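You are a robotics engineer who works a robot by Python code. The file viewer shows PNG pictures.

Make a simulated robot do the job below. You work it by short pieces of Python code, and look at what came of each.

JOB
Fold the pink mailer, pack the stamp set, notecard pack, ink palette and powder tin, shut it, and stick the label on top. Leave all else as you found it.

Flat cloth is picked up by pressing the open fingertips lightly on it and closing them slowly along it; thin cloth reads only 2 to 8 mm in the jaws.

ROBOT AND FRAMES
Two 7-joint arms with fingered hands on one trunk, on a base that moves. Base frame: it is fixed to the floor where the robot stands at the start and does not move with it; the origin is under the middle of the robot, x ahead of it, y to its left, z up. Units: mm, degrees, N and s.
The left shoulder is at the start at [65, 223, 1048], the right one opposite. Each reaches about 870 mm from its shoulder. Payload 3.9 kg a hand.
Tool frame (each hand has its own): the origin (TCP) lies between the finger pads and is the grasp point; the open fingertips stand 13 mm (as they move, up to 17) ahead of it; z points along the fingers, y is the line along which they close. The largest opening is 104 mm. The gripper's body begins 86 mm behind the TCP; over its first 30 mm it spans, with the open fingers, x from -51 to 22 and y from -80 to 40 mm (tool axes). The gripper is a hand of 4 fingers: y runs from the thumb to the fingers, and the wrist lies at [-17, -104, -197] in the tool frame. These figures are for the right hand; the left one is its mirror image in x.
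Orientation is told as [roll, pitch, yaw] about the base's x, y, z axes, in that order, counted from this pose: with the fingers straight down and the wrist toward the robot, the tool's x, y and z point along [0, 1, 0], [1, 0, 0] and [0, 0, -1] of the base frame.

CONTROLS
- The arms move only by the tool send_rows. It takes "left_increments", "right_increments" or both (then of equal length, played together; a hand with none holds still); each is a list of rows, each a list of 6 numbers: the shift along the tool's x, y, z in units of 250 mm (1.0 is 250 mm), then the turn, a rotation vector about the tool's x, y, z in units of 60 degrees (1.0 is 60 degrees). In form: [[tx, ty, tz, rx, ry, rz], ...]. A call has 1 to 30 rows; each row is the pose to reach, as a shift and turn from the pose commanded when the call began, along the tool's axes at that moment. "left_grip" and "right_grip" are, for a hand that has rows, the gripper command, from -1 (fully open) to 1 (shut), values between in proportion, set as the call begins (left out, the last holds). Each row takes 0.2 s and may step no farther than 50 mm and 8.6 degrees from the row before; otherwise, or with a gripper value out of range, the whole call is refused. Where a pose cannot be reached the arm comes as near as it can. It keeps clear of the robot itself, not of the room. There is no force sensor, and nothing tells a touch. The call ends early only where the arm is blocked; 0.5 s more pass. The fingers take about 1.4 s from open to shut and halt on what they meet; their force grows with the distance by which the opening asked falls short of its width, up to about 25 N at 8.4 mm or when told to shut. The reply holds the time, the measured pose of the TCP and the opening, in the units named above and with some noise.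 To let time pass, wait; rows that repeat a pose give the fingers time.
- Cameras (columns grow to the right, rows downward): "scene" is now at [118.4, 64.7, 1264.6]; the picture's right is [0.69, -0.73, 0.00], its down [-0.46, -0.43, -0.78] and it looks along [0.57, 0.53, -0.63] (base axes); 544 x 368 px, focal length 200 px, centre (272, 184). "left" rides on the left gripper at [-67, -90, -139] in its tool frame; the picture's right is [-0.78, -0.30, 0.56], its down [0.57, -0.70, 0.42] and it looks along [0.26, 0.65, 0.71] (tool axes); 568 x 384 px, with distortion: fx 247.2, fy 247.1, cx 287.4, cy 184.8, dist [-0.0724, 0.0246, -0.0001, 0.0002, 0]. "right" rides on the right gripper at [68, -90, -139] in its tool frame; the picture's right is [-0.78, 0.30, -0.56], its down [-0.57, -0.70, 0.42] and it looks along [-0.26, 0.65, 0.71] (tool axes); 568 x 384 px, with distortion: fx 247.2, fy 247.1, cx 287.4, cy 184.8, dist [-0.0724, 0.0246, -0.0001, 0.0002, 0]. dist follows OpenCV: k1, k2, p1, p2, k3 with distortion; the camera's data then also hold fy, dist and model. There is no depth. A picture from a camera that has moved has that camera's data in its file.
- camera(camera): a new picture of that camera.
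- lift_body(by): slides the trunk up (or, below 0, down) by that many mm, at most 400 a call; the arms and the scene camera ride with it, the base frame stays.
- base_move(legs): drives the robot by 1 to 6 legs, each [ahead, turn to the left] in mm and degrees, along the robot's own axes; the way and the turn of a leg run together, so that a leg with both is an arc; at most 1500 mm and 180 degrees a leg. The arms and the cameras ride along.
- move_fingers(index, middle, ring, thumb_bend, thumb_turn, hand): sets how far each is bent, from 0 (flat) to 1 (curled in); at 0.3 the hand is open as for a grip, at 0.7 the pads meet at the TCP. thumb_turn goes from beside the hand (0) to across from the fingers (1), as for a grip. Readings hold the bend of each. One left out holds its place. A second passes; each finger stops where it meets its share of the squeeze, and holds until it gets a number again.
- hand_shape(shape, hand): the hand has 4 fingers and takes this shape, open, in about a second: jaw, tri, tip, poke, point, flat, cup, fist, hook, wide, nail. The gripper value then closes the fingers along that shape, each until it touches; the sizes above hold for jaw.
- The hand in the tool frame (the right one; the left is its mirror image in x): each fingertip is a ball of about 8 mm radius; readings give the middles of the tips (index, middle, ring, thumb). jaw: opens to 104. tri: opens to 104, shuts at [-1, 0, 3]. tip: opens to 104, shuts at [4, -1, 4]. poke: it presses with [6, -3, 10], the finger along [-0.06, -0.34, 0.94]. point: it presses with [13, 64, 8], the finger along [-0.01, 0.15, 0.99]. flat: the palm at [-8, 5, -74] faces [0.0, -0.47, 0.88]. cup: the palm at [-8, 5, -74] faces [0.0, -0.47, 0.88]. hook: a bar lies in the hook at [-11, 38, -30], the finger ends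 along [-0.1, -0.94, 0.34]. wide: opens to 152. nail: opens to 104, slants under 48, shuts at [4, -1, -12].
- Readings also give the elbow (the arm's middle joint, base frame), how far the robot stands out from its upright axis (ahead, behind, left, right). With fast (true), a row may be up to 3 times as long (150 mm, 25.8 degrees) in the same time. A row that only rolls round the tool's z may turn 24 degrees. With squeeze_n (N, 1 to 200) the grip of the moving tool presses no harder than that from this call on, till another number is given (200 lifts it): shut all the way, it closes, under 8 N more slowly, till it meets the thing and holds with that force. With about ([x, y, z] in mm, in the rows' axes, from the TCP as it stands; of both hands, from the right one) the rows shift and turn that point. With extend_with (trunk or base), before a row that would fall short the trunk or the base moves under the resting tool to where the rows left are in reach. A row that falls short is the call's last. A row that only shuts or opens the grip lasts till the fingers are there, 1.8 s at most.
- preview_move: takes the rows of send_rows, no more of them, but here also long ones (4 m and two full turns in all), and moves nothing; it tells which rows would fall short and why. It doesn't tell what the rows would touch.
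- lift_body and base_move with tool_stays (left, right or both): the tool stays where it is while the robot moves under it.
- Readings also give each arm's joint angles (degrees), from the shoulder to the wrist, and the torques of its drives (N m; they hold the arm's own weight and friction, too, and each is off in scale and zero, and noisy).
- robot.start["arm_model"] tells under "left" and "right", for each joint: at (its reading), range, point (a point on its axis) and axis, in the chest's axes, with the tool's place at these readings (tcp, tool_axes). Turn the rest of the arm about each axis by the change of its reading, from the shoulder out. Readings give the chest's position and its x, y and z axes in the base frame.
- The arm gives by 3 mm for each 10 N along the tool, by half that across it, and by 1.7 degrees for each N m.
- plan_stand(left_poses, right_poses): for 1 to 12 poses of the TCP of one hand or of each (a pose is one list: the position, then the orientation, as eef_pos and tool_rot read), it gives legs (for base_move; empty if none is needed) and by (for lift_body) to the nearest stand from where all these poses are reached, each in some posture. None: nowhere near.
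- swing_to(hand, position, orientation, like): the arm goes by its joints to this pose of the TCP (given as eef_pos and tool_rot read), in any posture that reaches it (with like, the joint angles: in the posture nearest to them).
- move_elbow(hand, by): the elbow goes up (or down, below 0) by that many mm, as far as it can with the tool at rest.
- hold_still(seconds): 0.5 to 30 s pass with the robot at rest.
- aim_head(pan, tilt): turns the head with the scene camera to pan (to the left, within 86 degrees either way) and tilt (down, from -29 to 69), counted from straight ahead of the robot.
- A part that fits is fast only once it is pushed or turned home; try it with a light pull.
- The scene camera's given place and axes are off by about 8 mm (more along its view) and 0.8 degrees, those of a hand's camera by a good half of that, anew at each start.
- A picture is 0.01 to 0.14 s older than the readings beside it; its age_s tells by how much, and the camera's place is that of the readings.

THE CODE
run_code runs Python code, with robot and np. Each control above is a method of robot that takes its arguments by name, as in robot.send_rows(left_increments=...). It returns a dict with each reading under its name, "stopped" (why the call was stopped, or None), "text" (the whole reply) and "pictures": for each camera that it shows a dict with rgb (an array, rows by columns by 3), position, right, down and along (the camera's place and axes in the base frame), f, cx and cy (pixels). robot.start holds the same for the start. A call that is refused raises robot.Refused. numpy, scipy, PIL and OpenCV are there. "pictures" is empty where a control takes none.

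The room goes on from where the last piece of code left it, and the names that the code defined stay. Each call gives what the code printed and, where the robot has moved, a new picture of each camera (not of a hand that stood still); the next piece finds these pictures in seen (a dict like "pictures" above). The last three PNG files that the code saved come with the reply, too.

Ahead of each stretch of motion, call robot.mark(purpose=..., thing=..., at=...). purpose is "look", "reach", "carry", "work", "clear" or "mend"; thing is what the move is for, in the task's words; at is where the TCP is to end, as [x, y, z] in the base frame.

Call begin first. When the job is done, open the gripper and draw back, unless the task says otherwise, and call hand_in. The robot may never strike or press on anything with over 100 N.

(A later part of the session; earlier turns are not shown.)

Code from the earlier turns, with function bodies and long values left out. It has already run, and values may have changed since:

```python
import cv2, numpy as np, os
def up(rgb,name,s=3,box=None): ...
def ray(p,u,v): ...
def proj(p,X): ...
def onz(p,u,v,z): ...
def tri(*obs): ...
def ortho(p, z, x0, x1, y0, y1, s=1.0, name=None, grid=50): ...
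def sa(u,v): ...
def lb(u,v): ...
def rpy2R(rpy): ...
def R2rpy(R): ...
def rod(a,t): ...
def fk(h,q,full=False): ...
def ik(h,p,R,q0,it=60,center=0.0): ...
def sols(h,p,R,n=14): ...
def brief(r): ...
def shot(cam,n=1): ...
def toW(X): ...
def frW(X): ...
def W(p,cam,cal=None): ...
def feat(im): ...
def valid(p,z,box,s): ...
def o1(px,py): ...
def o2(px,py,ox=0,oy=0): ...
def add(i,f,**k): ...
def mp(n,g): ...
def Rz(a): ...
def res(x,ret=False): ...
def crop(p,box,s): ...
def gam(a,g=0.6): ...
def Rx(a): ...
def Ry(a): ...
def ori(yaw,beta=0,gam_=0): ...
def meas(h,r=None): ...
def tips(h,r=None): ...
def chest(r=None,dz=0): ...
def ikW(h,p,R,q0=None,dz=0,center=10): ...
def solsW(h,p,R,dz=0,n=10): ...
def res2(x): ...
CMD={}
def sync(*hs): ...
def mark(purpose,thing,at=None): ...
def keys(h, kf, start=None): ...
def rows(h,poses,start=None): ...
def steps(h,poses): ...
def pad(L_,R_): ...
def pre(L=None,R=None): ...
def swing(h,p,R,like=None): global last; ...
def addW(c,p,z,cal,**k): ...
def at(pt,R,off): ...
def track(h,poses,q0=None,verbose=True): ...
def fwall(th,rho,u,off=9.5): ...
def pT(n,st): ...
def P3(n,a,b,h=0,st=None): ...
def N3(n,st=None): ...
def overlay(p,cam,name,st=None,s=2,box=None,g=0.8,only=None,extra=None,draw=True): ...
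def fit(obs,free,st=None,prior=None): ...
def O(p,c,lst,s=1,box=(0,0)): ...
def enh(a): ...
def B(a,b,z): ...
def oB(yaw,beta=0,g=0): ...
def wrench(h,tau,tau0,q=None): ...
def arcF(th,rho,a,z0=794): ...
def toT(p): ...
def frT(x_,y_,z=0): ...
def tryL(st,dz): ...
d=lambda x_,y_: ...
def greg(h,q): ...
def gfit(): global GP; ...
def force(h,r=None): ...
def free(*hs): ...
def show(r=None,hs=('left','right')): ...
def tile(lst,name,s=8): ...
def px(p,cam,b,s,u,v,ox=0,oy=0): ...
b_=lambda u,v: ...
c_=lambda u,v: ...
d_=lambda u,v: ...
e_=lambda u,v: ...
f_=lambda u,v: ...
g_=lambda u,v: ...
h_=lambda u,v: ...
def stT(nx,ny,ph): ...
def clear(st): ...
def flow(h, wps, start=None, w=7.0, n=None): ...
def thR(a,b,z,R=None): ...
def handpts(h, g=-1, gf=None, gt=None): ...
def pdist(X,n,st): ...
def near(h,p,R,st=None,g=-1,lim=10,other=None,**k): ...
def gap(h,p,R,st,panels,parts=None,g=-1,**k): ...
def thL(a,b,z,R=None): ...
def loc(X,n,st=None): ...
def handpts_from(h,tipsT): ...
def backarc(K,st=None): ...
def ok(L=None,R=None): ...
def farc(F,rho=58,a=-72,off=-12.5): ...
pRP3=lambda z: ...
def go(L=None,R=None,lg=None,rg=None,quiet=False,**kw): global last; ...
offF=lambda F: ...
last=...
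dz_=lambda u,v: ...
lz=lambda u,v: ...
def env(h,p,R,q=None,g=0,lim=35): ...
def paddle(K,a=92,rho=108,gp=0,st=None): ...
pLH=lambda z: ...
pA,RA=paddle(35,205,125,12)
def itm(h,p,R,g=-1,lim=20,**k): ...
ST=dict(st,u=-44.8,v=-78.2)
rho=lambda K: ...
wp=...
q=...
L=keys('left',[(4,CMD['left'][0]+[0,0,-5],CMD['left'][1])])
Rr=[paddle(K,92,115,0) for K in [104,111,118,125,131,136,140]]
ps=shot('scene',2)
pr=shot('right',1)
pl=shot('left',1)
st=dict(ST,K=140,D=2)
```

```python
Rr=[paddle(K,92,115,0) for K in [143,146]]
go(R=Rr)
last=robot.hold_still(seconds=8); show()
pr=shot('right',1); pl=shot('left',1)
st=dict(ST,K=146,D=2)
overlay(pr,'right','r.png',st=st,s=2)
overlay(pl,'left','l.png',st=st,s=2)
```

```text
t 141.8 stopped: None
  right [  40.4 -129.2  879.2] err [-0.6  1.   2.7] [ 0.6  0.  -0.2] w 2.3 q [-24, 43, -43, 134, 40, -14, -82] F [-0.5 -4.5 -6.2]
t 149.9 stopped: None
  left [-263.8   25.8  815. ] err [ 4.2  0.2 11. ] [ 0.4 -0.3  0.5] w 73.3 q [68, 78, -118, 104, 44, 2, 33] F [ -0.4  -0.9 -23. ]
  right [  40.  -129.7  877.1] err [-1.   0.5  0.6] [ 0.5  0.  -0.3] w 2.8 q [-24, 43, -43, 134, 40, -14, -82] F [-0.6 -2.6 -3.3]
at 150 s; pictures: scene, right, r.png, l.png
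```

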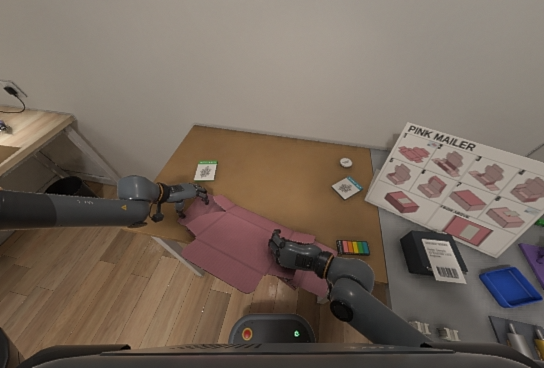

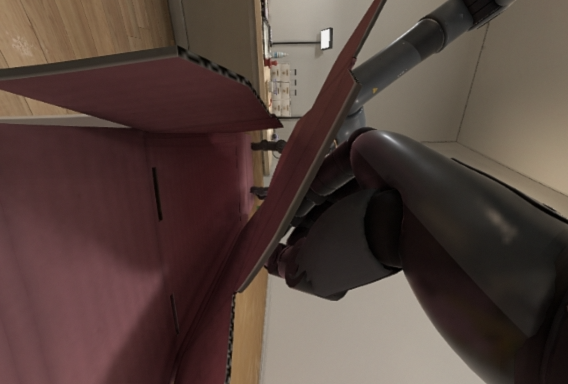

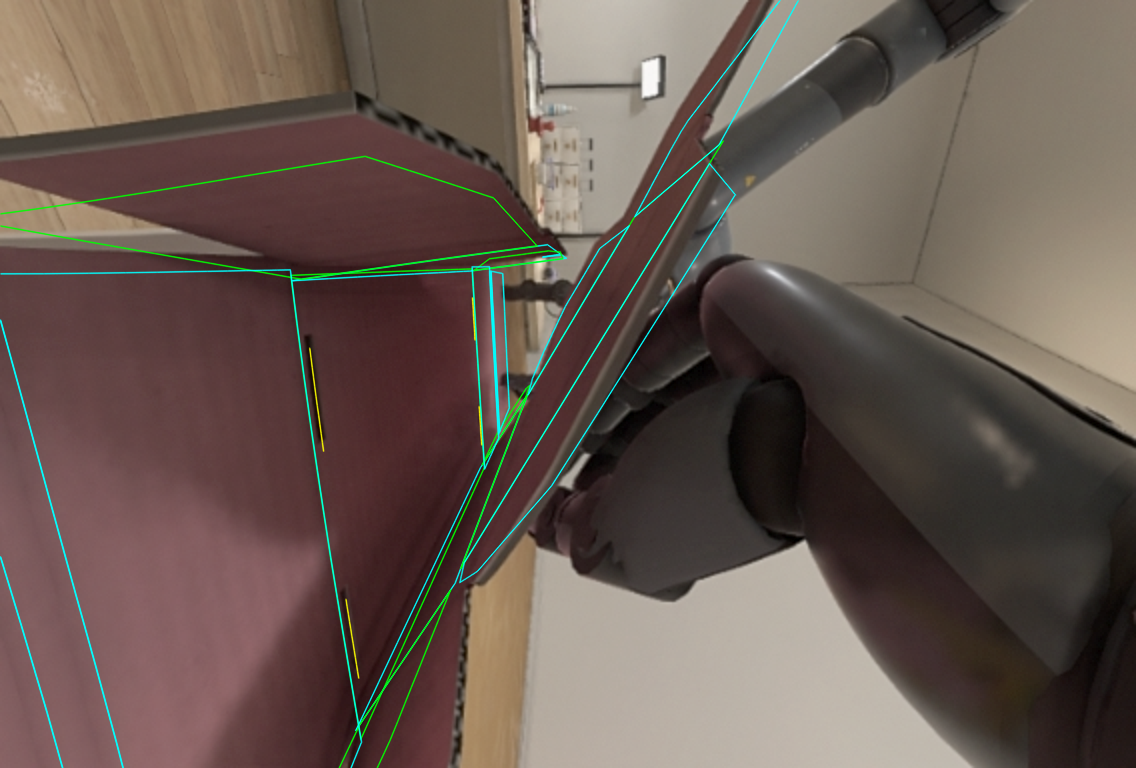

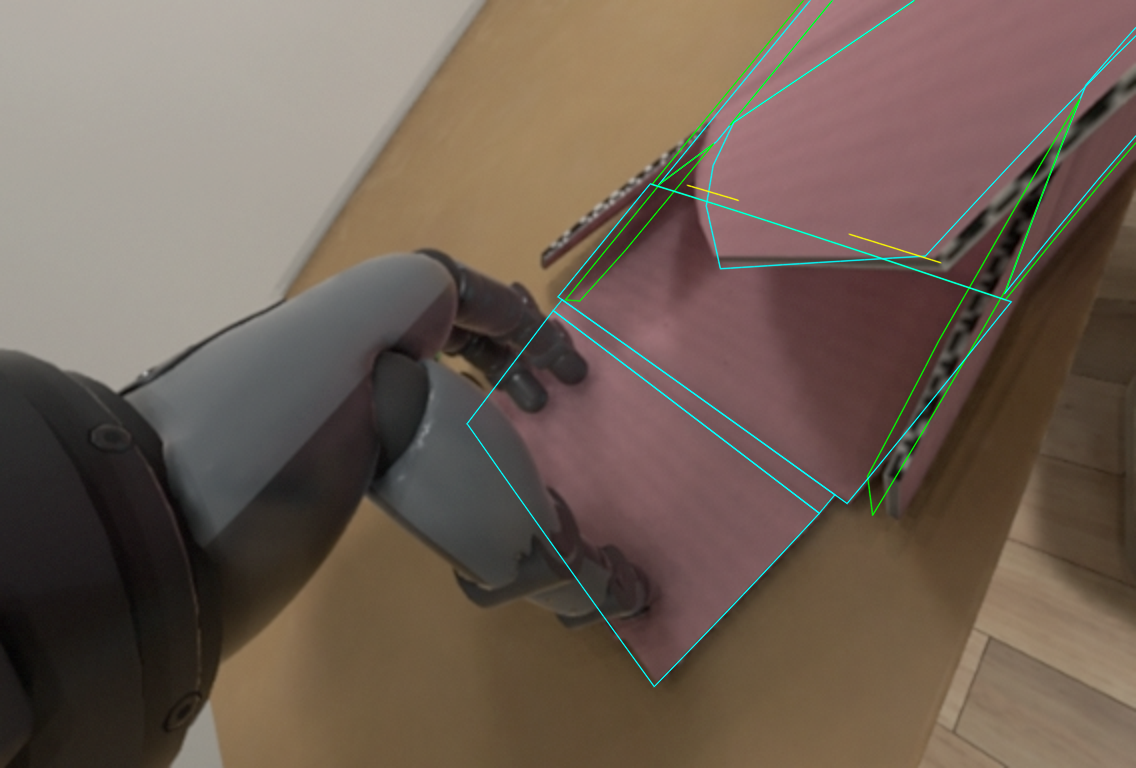

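```python
Rr=[paddle(K,a,r_,0) for K,a,r_ in [(141,92,115),(134,92,115),(127,92,115),(120,92,115),(113,92,115),(106,92,115),(99,92,115),(92,92,115),(85,94,114),(78,100,112),(71,112,108)]]
mark('clear','lid of the mailer',Rr[-1][0])
if ok(R=Rr): go(R=Rr)
ps=shot('scene',3); pr=shot('right',2); pl=shot('left',2)
st=dict(ST,K=82,D=2,eKR=-8,eKL=-8,eFR=-10,eFL=-8,F=82)
overlay(ps,'scene','s.png',st=st,s=4,box=(150,90,440,310))
overlay(pr,'right','r.png',st=st,s=2)
overlay(pl,'left','l.png',st=st,s=2)
```

```text
steps {'right': (np.float64(19.1), np.float64(7.2))} 11
every row is in reach
right fingertips at the last pose, as now bent (base frame): [[832.0, 466.0, 902.0], [832.0, 483.0, 894.0], [834.0, 502.0, 889.0], [848.0, 469.0, 890.0]]
t 152.5 stopped: None
  right [121.5 -20.1 898.5] err [-0.5  0.1  1.5] [0.1 0.3 0. ] w 2.8 q [7, 49, -23, 106, 113, -48, -48] F [ 0.8 -0.8 -0. ]
at 152 s; pictures: scene, right, s.png, r.png, l.png
```

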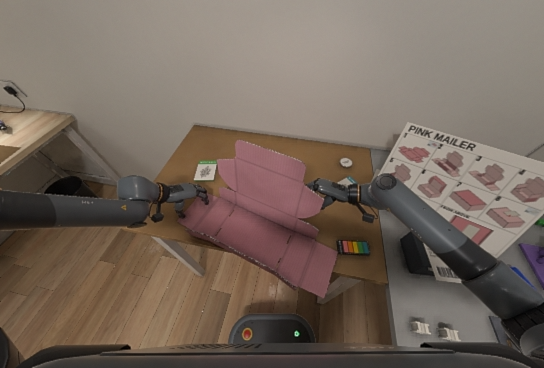

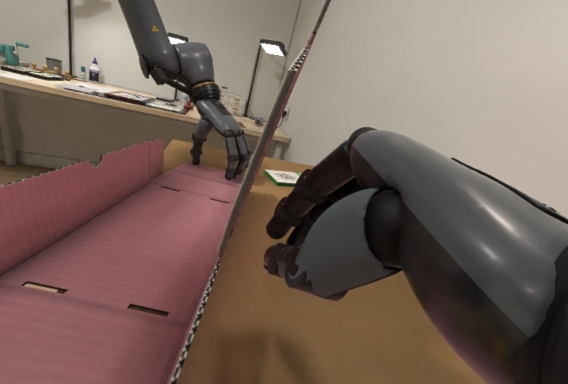

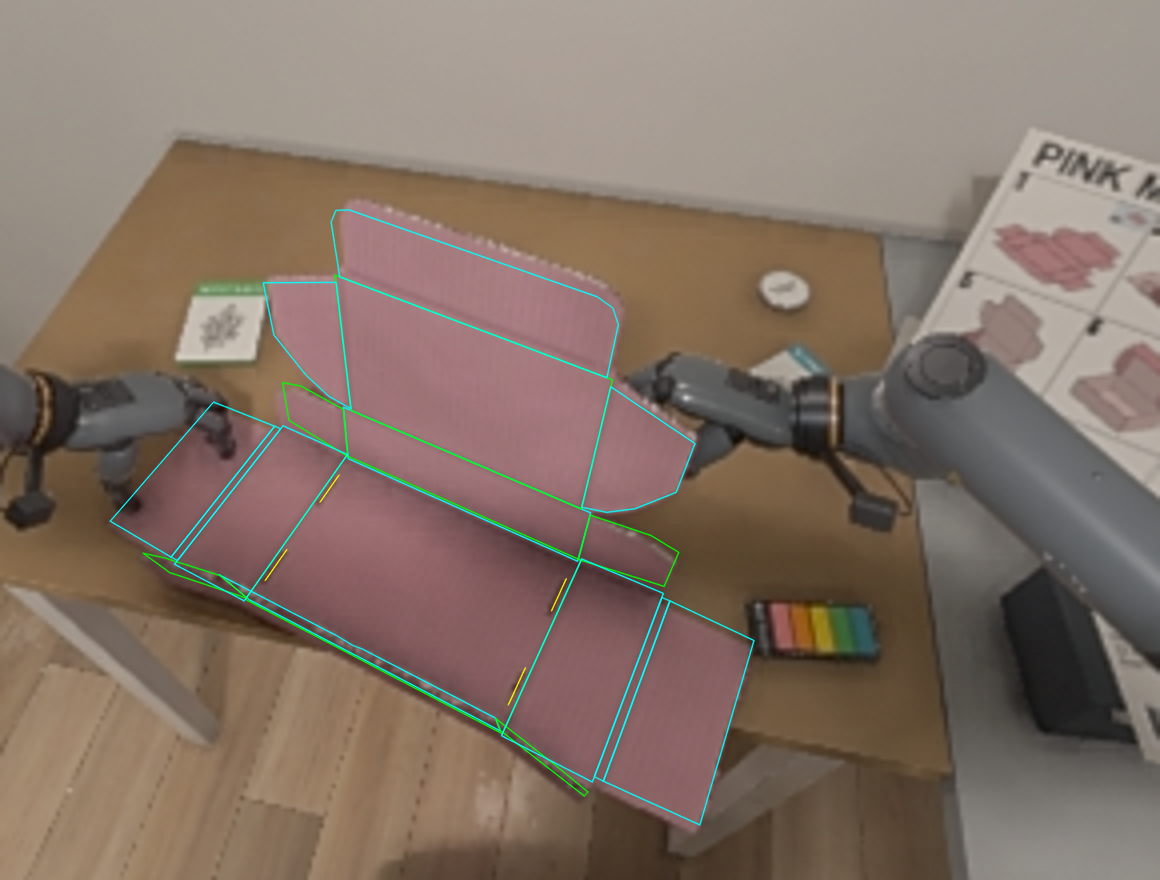

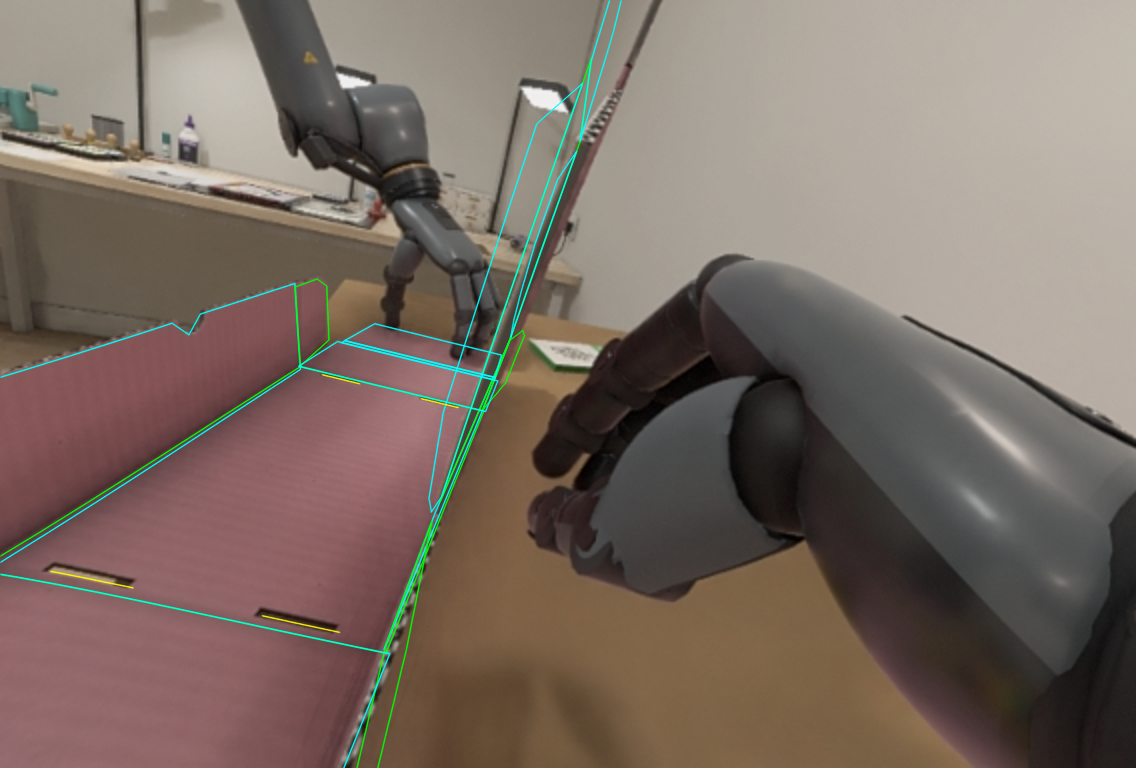

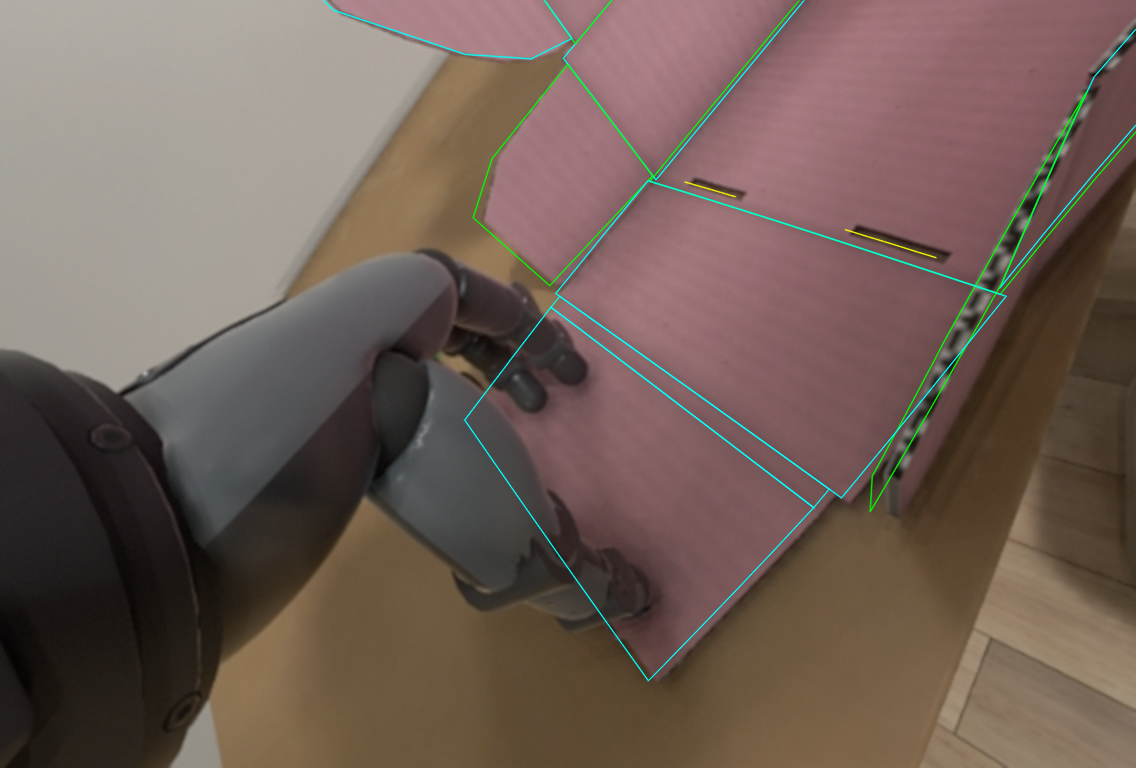

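```python
obs=O(ps,'scene',[('T',(-100,369),(348,201)),('T',(100,369),(618,290)),('dL',(-174,278),(268,277)),('D',(109.5,306),(613,374)),('dR',(174,278),(695,444)),('eKR',(193,135),(677,556)),('iR',(272.5,-73.3),(697,829))],s=4,box=(150,90))
obs+=O(pl,'left',[('B',(-115,42),(718,188)),('B',(-115,-42),(902,244)),('iL',(-272.5,-73.3),(655,680)),('eKL',(-193,135),(483,222)),('eKL',(-168,146),(497,160)),('eKL',(-193,82),(555,288)),('eFL',(-193,-135),(889,515))],s=2)
obs+=O(pr,'right',[('B',(115,-42),(90,574)),('B',(115,42),(298,618)),('B',(-115,-42),(340,378)),('F',(0,-141.7),(189,333)),('F',(-117.5,-151.3),(296,284)),('D',(109.5,306),(623,68)),('dR',(174,278),(578,140))],s=2)
ST=fit(obs,['u','v','yaw','K','D','dR','dL','T','F','eKL','eKR','eFL','oR'],st=dict(ST,K=82,D=0,F=83,eFR=-10),prior={'oR':(0,3)})
overlay(ps,'scene','s.png',s=4,box=(150,90,440,310))
```

```text
{'u': (-45.8, 0.5), 'v': (-79.5, 0.5), 'yaw': (-27.6, 0.2), 'K': (83.3, 2.3), 'D': (-4.0, 3.5), 'dR': (0.9, 0.8), 'dL': (7.9, 4.0), 'T': (2.0, 3.1), 'F': (83.1, 1.1), 'eKL': (-2.7, 1.8), 'eKR': (-7.1, 3.3), 'eFL': (-10.5, 0.8), 'oR': (0.1, 2.5)} res [-0.0, -0.5, 0.6, 0.8, -0.0, -0.0, 0.8, -0.8, 0.6, -2.1, -0.1, -0.0, -0.2, -0.1, -3.7, 0.8, -5.4, 0.2, -2.4, 2.7, -2.5, 0.1, -0.1, 0.2, 0.2, 1.5, 0.8, -13.6, -0.8, 1.8, -0.7, 2.1, -0.6, 0.1, -0.4, 0.4, -0.7, -0.6, -0.9, 2.3, -0.6, 1.2, 0.0]
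at 152 s; pictures: s.png
```

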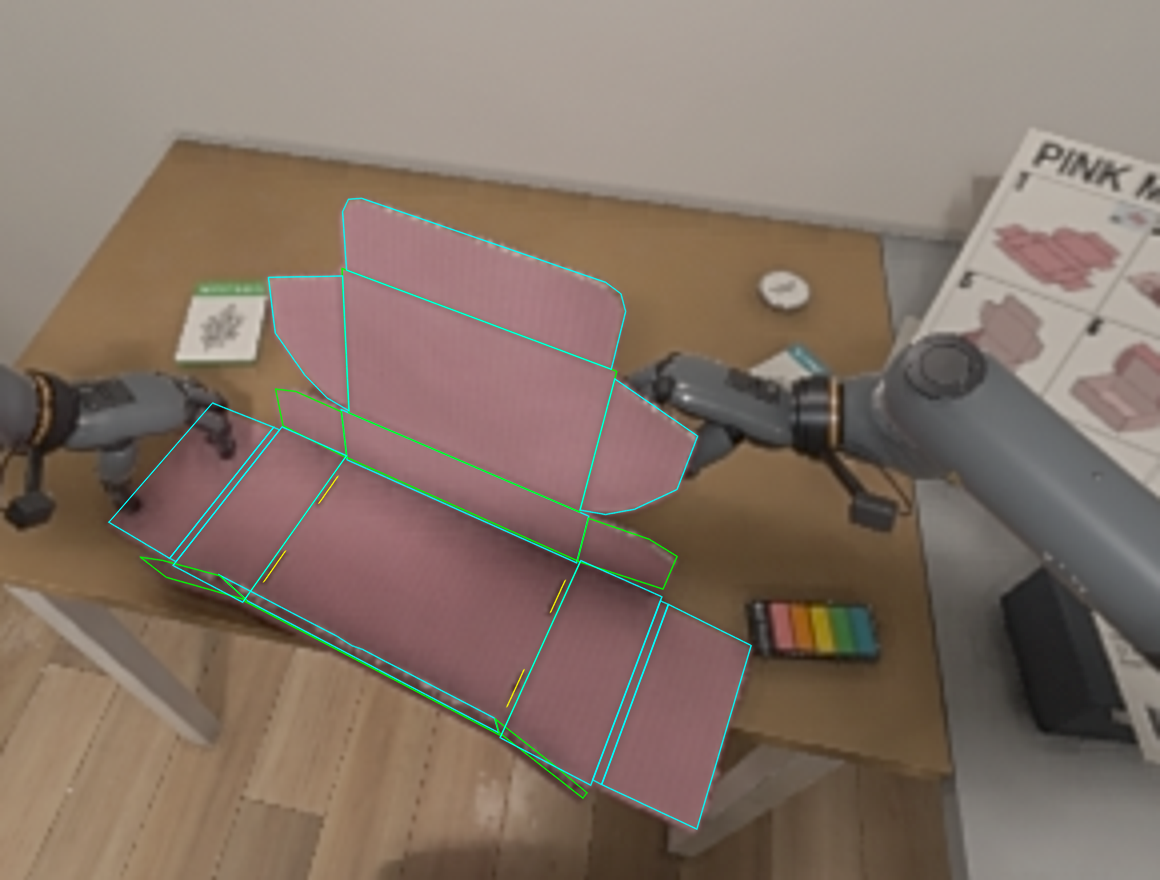

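```python
ST.update(K=81,D=-1.5,eKL=-4,oR=0.5)
print(np.round(last['right_fingertips'],1).tolist())
MIDS=np.array([-11,9,4.])
def earang(h,p,R,n,phi,st=None,g=0.95):
    st=st or ST
    while phi<175 and gap(h,p,R,dict(st,**{n:phi}),[n],g=g)<0: phi+=1
    return phi
def simear(h,poses,n,st=None,phi=None,lim=7,other=None):
    st=dict(st or ST); phi=st[n] if phi is None else phi; pp,RR=CMD[h]; q=np.array(last[h+'_joint angles'])
    for i,(p,R) in enumerate(poses):
        for f in (.25,.5,.75,1): phi=earang(h,pp+(p-pp)*f,R,n,phi,st)
        pp=p; q=track(h,[(p,R)],q,verbose=False); s_=dict(st,**{n:phi})
        print(i,loc(p,'B').round().astype(int),'phi',round(phi),q.round().astype(int).tolist(),near(h,p,R,st=s_,g=0.95,lim=lim,other=other),env(h,p,R,q,g=1),itm(h,p,R,g=1,lim=12))
def mt(a,b,z,yaw,beta,gm=0,h='right'):
    R=oB(yaw,beta,gm); return at(B(a,b,z),R,MIDS*[1 if h=='right' else -1,1,1]),R
p0,R0_=CMD['right']; print(loc(p0+R0_@MIDS,'B'))
wp=[(*mt(165,140,862,97,-38,0),25),(*mt(180,122,838,95,-38),20),(*mt(178,95,834,93,-38),16),(*mt(171,64,834,90,-36),16),(*mt(153,38,834,87,-34),16),(*mt(128,24,834,84,-32),15),(*mt(105,18,834,81,-30),12),(*mt(85,21,834,78,-30),11),(*mt(70,32,834,76,-30),9)]
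Rr=flow('right',wp); simear('right',Rr,'eKR')
```

```text
[[7.9, 8.9, 4.1], [-11.0, 9.4, 4.1], [-29.4, 9.2, 0.0], [-0.1, -9.6, 3.0]]
[110.9 140.6  91. ]
0 [138 135  86] phi -7 [4, 49, -20, 106, 113, -49, -56]   
1 [154 136  77] phi -7 [0, 48, -17, 107, 114, -50, -64]   
2 [167 135  67] phi -7 [-3, 46, -15, 107, 114, -51, -73]   
3 [176 130  57] phi -7 [-7, 45, -13, 107, 114, -52, -81]   
4 [184 122  43] phi -7 [-9, 44, -12, 107, 114, -52, -83]  fore/disp:34 
5 [190 112  33] phi -4 [-12, 43, -12, 108, 113, -52, -85] idx/eKR-:0 fore/disp:27 
6 [191  99  30] phi 8 [-14, 42, -12, 110, 112, -50, -85] idx/eKR-:0 fore/disp:31 
7 [188  84  29] phi 21 [-17, 42, -12, 113, 110, -48, -84] idx/eKR-:0 idxP/eKR-:5  
8 [186  73  29] phi 31 [-19, 42, -13, 116, 108, -45, -83] idx/eKR-:0 idxP/eKR-:4  
9 [184  63  29] phi 40 [-21, 42, -14, 118, 105, -43, -81] idx/eKR-:1 idxP/eKR-:4  
10 [181  53  29] phi 48 [-22, 43, -15, 120, 103, -40, -79] idx/eKR-:1 idxP/eKR-:4  
11 [176  43  29] phi 56 [-23, 43, -17, 123, 99, -37, -76] idx/eKR-:1 idxP/eKR-:4  
12 [170  34  29] phi 64 [-24, 43, -19, 125, 95, -34, -73] idx/eKR-:1 idxP/eKR-:4  
13 [162  26  29] phi 72 [-24, 44, -22, 126, 90, -31, -68] idx/eKR-:1 idxP/eKR-:4  
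14 [149  19  30] phi 82 [-24, 43, -26, 128, 80, -27, -60] idx/eKR-:0 idxP/eKR-:3 mid/eKR-:4 midP/eKR-:4  
15 [136  12  30] phi 91 [-24, 41, -29, 129, 68, -26, -52] idx/eKR-:0 idxP/eKR-:4 mid/eKR-:0 midP/eKR-:1 rng/eKR-:4 rngP/eKR-:4  
16 [128   8  30] phi 98 [-25, 38, -30, 129, 61, -27, -48] idx/eKR-:2 idxP/eKR-:7 mid/eKR-:0 midP/eKR-:1 rng/eKR-:1 rngP/eKR-:2  
17 [121   7  30] phi 105 [-25, 35, -31, 129, 55, -28, -45] idx/eKR-:5 mid/eKR-:1 midP/eKR-:2 rng/eKR-:0 rngP/eKR-:1  
18 [113   6  30] phi 113 [-26, 31, -32, 128, 50, -29, -42] mid/eKR-:3 midP/eKR-:5 rng/eKR-:0 rngP/eKR-:0  
19 [102   6  30] phi 124 [-26, 28, -33, 128, 45, -30, -40] rng/eKR-:1 rngP/eKR-:1  
20 [92  8 30] phi 133 [-26, 24, -33, 126, 41, -31, -38] rng/eKR-:1 rngP/eKR-:2  
21 [86 11 30] phi 140 [-25, 23, -34, 126, 39, -31, -37] rng/eKR-:1 rngP/eKR-:2  
22 [80 15 30] phi 146 [-25, 21, -34, 125, 37, -31, -37] rng/eKR-:0 rngP/eKR-:3  
23 [77 19 30] phi 152 [-24, 20, -34, 124, 36, -31, -36] rng/eKR-:1 rngP/eKR-:3
at 152 s; pictures: none, as the robot has not moved
```

```python
am=robot.start['arm_model']['right']
print([j['range'] for j in am['joints']] if 'joints' in am else am)
wp=[(*mt(165,140,862,97,-34,0),25),(*mt(180,122,838,95,-32),20),(*mt(178,95,834,93,-32),16),(*mt(171,64,834,90,-32),18),(*mt(153,38,834,87,-32),18),(*mt(128,24,834,84,-32),16),(*mt(105,18,834,81,-30),14),(*mt(85,21,834,78,-30),12),(*mt(68,35,834,76,-30),10)]
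RK=flow('right',wp); simear('right',RK[-3:],'eKR',phi=130) if False else None
qK=track('right',RK)
print(earang('right',*RK[-1],'eKR',140))
st2=dict(ST,eKR=90)
wp2=[(*mt(90,18,836,82,-30),20),(*mt(140,12,840,92,-32),25),(*mt(205,-35,842,105,-34),30),(*mt(216,-100,840,115,-34),25),(*mt(185,-132,836,115,-34),20),(*mt(178,-98,834,112,-34),17),(*mt(170,-64,834,110,-34),18),(*mt(152,-38,834,107,-32),18),(*mt(128,-24,834,104,-32),16),(*mt(105,-18,834,102,-30),14),(*mt(85,-21,834,100,-30),12),(*mt(68,-35,834,100,-30),10)]
RF=flow('right',wp2,start=RK[-1])
q=qK; phi=ST['eFR']; pp=RK[-1][0]
for i,(p,R) in enumerate(RF):
    if i>8:
        for f in (.25,.5,.75,1): phi=earang('right',pp+(p-pp)*f,R,'eFR',phi,st2)
    pp=p; q=track('right',[(p,R)],q,verbose=False)
    print(i,loc(p,'B').round().astype(int),round(phi),q.round().astype(int).tolist(),near('right',p,R,st=dict(st2,eFR=phi),g=.95,lim=7),env('right',p,R,q,g=1))
```

```text
{'at': [91.27, 41.35, -51.83, 97.36, -115.08, 100.2, -112.06], 'range': [[-66.0, 170.0], [-23.0, 147.0], [-147.0, 147.0], [2.0, 144.0], [-164.0, 164.0], [-115.0, 115.0], [-172.0, 172.0]], 'point': [[69.9, -153.7, 0.1], [90.4, -217.0, 20.1], [169.5, -250.4, 32.3], [363.3, -302.4, 72.2], [412.0, -211.0, 117.5], [410.1, 23.5, 167.6], [443.2, 23.5, 123.7]], 'axis': [[0.0, -0.9554, 0.2954], [0.0224, -0.2953, -0.9551], [0.9122, -0.385, 0.1404], [-0.2705, -0.3082, 0.9121], [0.1885, 0.9121, 0.3641], [-0.7405, 0.3756, -0.5573], [0.6015, 0.0004, -0.7989]], 'slides': [False, False, False, False, False, False, False], 'tcp': [514.5, 40.4, -29.0], 'tool_axes': [[-0.0003, 1.0, 0.0003], [1.0, 0.0003, -0.0004], [-0.0004, 0.0003, -1.0]]}
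0 [4, 49, -21, 107, 112, -49, -54] 0.0 [ 448. -384. 1063.]
3 [-6, 48, -15, 110, 110, -49, -76] 0.0 [ 445. -429. 1056.]
6 [-13, 48, -16, 114, 106, -44, -76] 0.0 [ 444. -464. 1057.]
9 [-20, 48, -19, 123, 97, -35, -71] 0.0 [ 441. -499. 1063.]
12 [-22, 46, -29, 128, 77, -24, -56] 0.0 [ 429. -513. 1056.]
15 [-25, 33, -33, 128, 49, -28, -40] 0.0 [ 371. -535. 1021.]
18 [-25, 24, -34, 125, 38, -30, -36] 0.0 [ 329. -536. 1002.]
20 [-23, 21, -34, 124, 36, -31, -34] 0.0 [ 317. -529.  995.]
155
0 [86 12 31] -10 [-23, 26, -35, 126, 41, -30, -36] th/eKR+:-4 thP/eKR+:-5 
1 [98  6 32] -10 [-22, 32, -35, 127, 47, -29, -38] th/eKR+:-3 thP/eKR-:-0 
2 [113   3  33] -10 [-20, 40, -35, 129, 57, -26, -42] mid/eKR+:3 midP/eKR+:6 rng/eKR+:-0 rngP/eKR+:2 th/eKR-:-4 
3 [131   4  35] -10 [-18, 49, -35, 129, 71, -22, -49] idx/eKR-:4 mid/eKR-:-7 midP/eKR-:2 rng/eKR-:-5 rngP/eKR-:-0 
4 [150   1  36] -10 [-16, 56, -34, 130, 89, -21, -61]  
5 [173  -8  36] -10 [-18, 59, -29, 129, 105, -27, -76]  
6 [199 -24  37] -10 [-23, 60, -23, 129, 113, -34, -85]  
7 [217 -43  37] -10 [-26, 60, -21, 129, 116, -40, -91]  
8 [226 -66  37] -10 [-29, 60, -21, 130, 116, -43, -93]  
9 [230 -89  36] -10 [-30, 61, -22, 131, 115, -44, -95]  
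10 [ 229 -106   35] -10 [-29, 61, -24, 132, 114, -45, -95]  
11 [ 220 -119   34] 0 [-29, 61, -27, 133, 110, -43, -93] rng/eFR-:0 
12 [ 206 -132   32] 0 [-27, 59, -31, 134, 106, -41, -91]  
13 [ 198 -138   31] 0 [-26, 59, -33, 135, 104, -40, -89]  
14 [ 197 -132   30] 0 [-26, 58, -32, 134, 104, -39, -89]  
15 [ 194 -119   30] 5 [-25, 58, -32, 133, 105, -39, -89] rng/eFR-:0 rngP/eFR-:5 
16 [ 191 -105   29] 22 [-24, 57, -31, 132, 106, -40, -88] rng/eFR-:0 rngP/eFR-:3 
17 [188 -88  29] 39 [-23, 57, -30, 130, 106, -40, -87] rng/eFR-:1 rngP/eFR-:4 
18 [183 -71  29] 53 [-21, 56, -29, 129, 107, -41, -86] rng/eFR-:1 rngP/eFR-:4 
19 [174 -57  30] 65 [-18, 55, -30, 128, 104, -39, -82] rng/eFR-:0 rngP/eFR-:5 
20 [164 -46  30] 75 [-16, 55, -31, 128, 101, -37, -77] rng/eFR-:0 rngP/eFR-:5 
21 [153 -38  30] 84 [-14, 54, -33, 128, 98, -35, -74] mid/eFR-:6 midP/eFR-:6 rng/eFR-:0 rngP/eFR-:6 
22 [140 -32  30] 92 [-13, 53, -35, 127, 95, -33, -71] idx/eFR-:5 idxP/eFR-:5 mid/eFR-:1 midP/eFR-:3 rng/eFR-:1 rng/eKR-:6 
23 [128 -28  30] 102 [-10, 52, -37, 127, 89, -32, -65] idx/eFR-:1 idxP/eFR-:1 mid/eFR-:1 midP/eFR-:3 rng/eFR-:4 rng/eKR+:1 rngP/eKR+:6 
24 [117 -27  30] 114 [-9, 51, -40, 127, 82, -30, -59] idx/eFR-:0 idxP/eFR-:0 mid/eFR-:4 midP/eFR-:6 
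25 [106 -28  30] 126 [-8, 49, -41, 127, 78, -29, -55] idx/eFR-:1 idxP/eFR-:1 
26 [ 97 -30  30] 135 [-8, 47, -42, 127, 73, -29, -51] idx/eFR-:0 idxP/eFR-:1 
27 [ 90 -34  30] 143 [-8, 46, -43, 127, 70, -29, -50] idx/eFR-:0 idxP/eFR-:2 
28 [ 84 -38  30] 151 [-8, 44, -44, 126, 67, -29, -48] idx/eFR-:1 idxP/eFR-:3 
29 [ 80 -44  30] 158 [-8, 43, -45, 127, 65, -29, -47] idx/eFR-:1 idxP/eFR-:3
at 152 s; pictures: none, as the robot has not moved
```

```python
if ok(R=RK):
    mark('reach','right back ear of the mailer',RK[4][0]); 
    mark('work','fold in the right back ear of the mailer',RK[-1][0]); go(R=RK)
    last=robot.hold_still(seconds=2.5); show()
ps=shot('scene',2); pr=shot('right',1)
st=dict(ST,eKR=155)
overlay(ps,'scene','s.png',st=st,s=4,box=(150,90,440,310))
overlay(pr,'right','r.png',st=st,s=2)
```

```text
steps {'right': (np.float64(19.6), np.float64(6.1))} 21
every row is in reach
right fingertips at the last pose, as now bent (base frame): [[778.0, 362.0, 834.0], [783.0, 380.0, 834.0], [791.0, 398.0, 837.0], [796.0, 364.0, 825.0]]
t 157.1 stopped: None
  right [ 31.  -95.2 833.2] err [ 0.3 -0.4  0.2] [ 0.3  0.2 -0.2] w 2.0 q [-23, 22, -34, 124, 36, -30, -34] F [-0.3 -1.1  0.7]
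t 159.6 stopped: None
  left [-264.    25.8  814.8] err [ 4.1  0.2 10.8] [ 0.5 -0.4  0.3] w 71.2 q [68, 78, -117, 104, 44, 2, 33] F [ -0.5  -0.2 -22.9]
  right [ 31.1 -95.5 832.9] err [ 0.4 -0.7 -0.1] [ 0.3  0.2 -0.1] w 2.0 q [-23, 22, -34, 124, 36, -30, -34] F [ 0.4 -1.6  1.4]
at 160 s; pictures: scene, right, s.png, r.png
```

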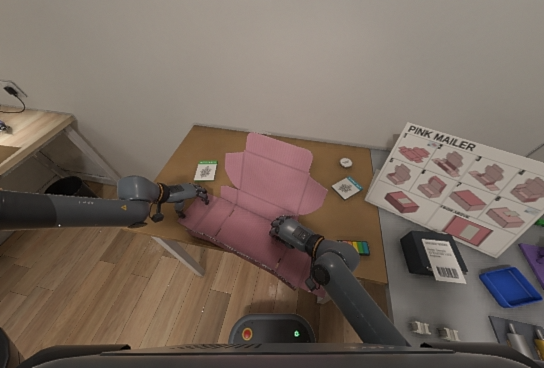

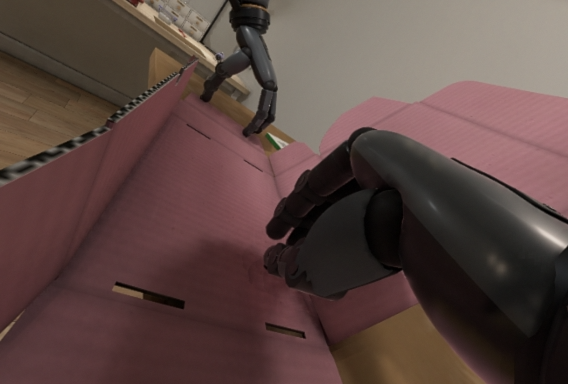

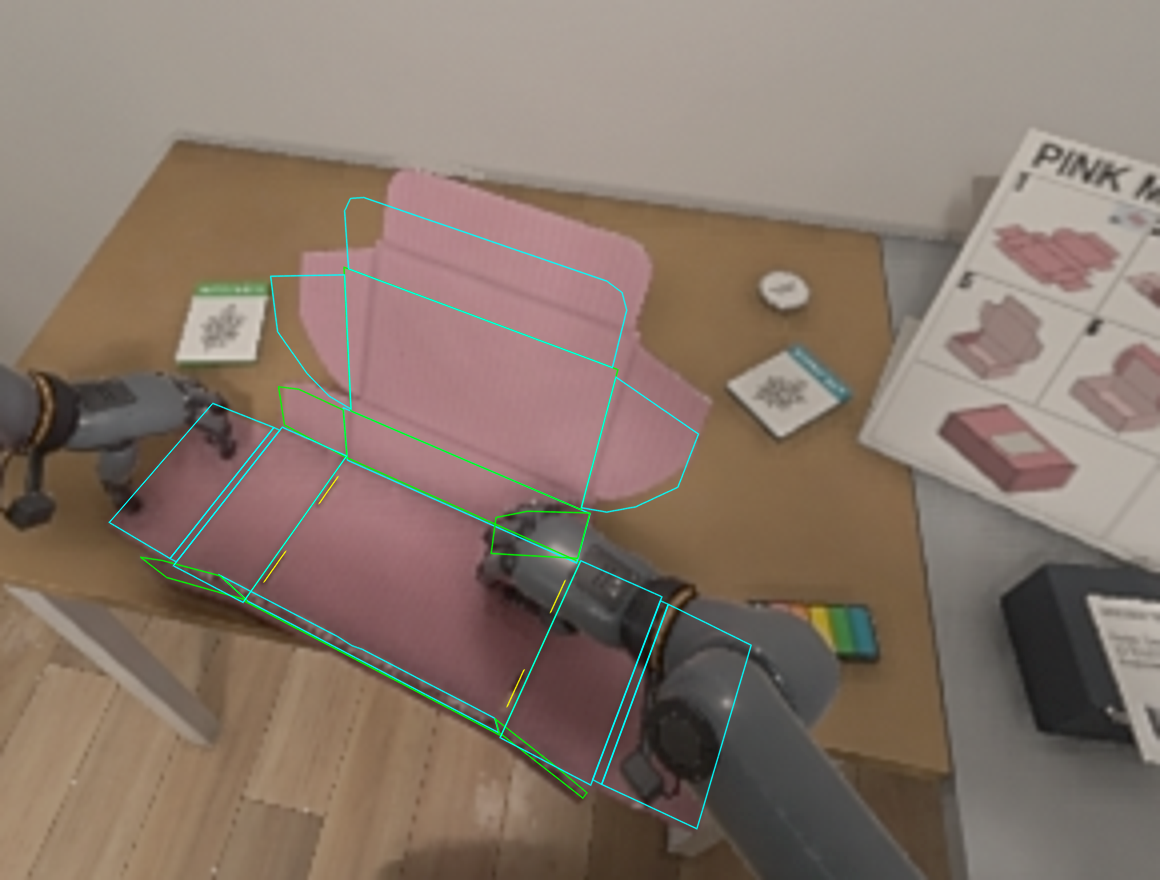

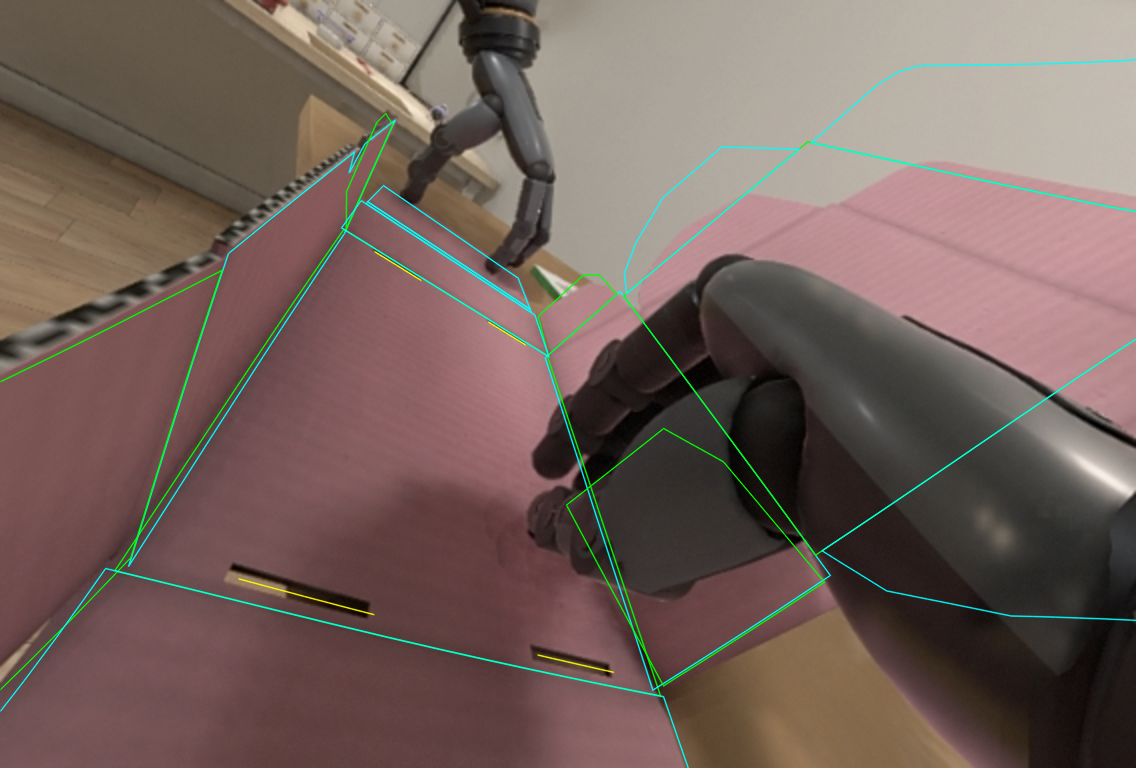

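```python
wpa=[(*mt(90,18,836,82,-30),15),(*mt(140,12,840,92,-32),22),(*mt(205,-35,842,105,-34),30)]
Rr=flow('right',wpa)
mark('reach','right front ear of the mailer',mt(182,-132,834,115,-34)[0])
go(R=Rr)
ps=shot('scene',3); pr=shot('right',2)
st=dict(ST,eKR=85)
overlay(ps,'scene','s.png',st=st,s=4,box=(150,90,440,310))
overlay(pr,'right','r.png',st=st,s=2)
```

```text
t 161.7 stopped: None
  right [ 126.4 -218.4  841.4] err [-0.2  0.1  1.1] [ 0.5  0.1 -0. ] w 2.0 q [-28, 57, -19, 129, 114, -42, -90] F [-0.6  0.  -0.7]
at 162 s; pictures: scene, right, s.png, r.png
```

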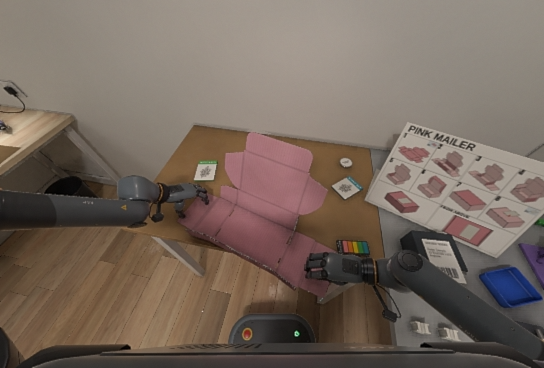

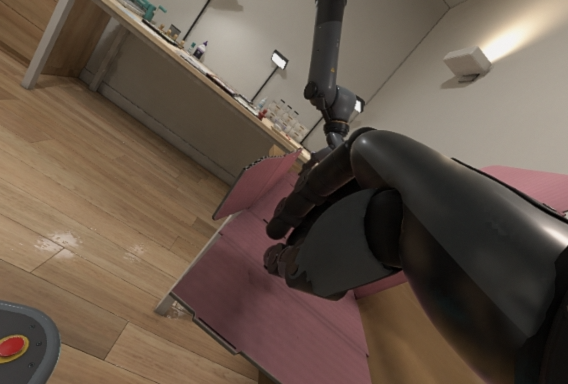

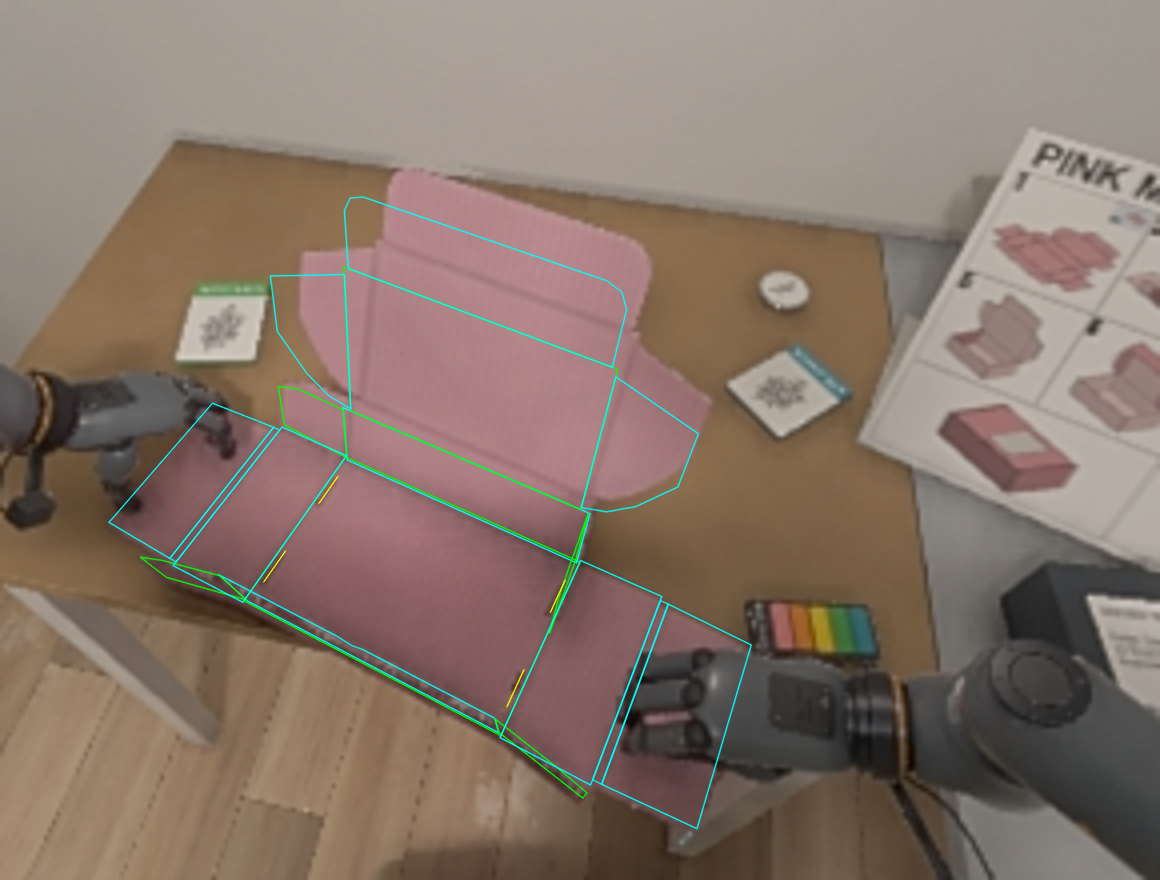

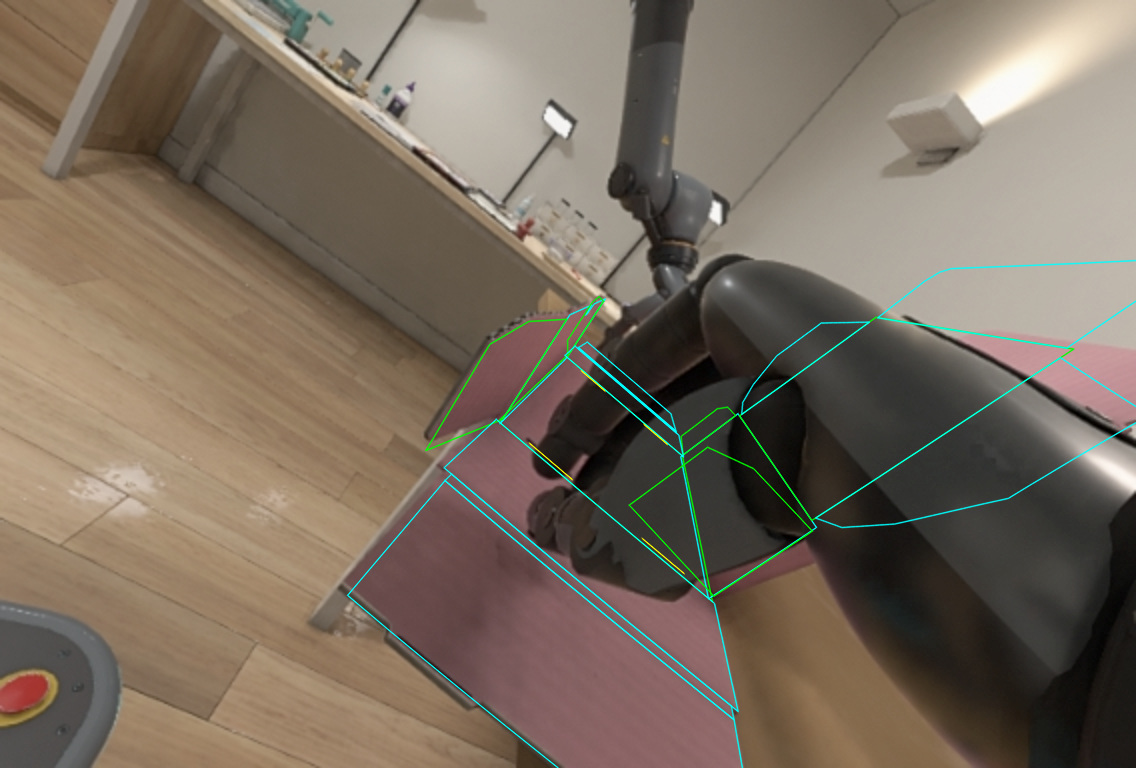

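```python
obs=O(ps,'scene',[('T',(-100,369),(393,175)),('T',(100,369),(645,246)),('dL',(-174,278),(303,253)),('D',(109.5,306),(640,333)),('dR',(174,278),(711,400)),('D',(-109.5,306),(377,241))],s=4,box=(150,90))
st=fit(obs,['K','D','T'],st=dict(ST,eKR=85),prior={'D':(-1.5,1),'T':(2,1)})
ps=shot('scene',8)
overlay(ps,'scene','s.png',st=st,s=10,box=(260,190,340,300),draw=False)
overlay(ps,'scene','s2.png',st=st,s=10,box=(260,190,340,300))
```

```text
{'K': (68.9, 0.9), 'D': (-1.5, 1.0), 'T': (2.1, 1.0)} res [0.4, -1.6, 0.9, 1.5, -0.3, -0.3, -0.6, 0.5, 0.2, -0.1, -0.0, 0.1, 0.0, 0.1]
at 162 s; pictures: s.png, s2.png
```

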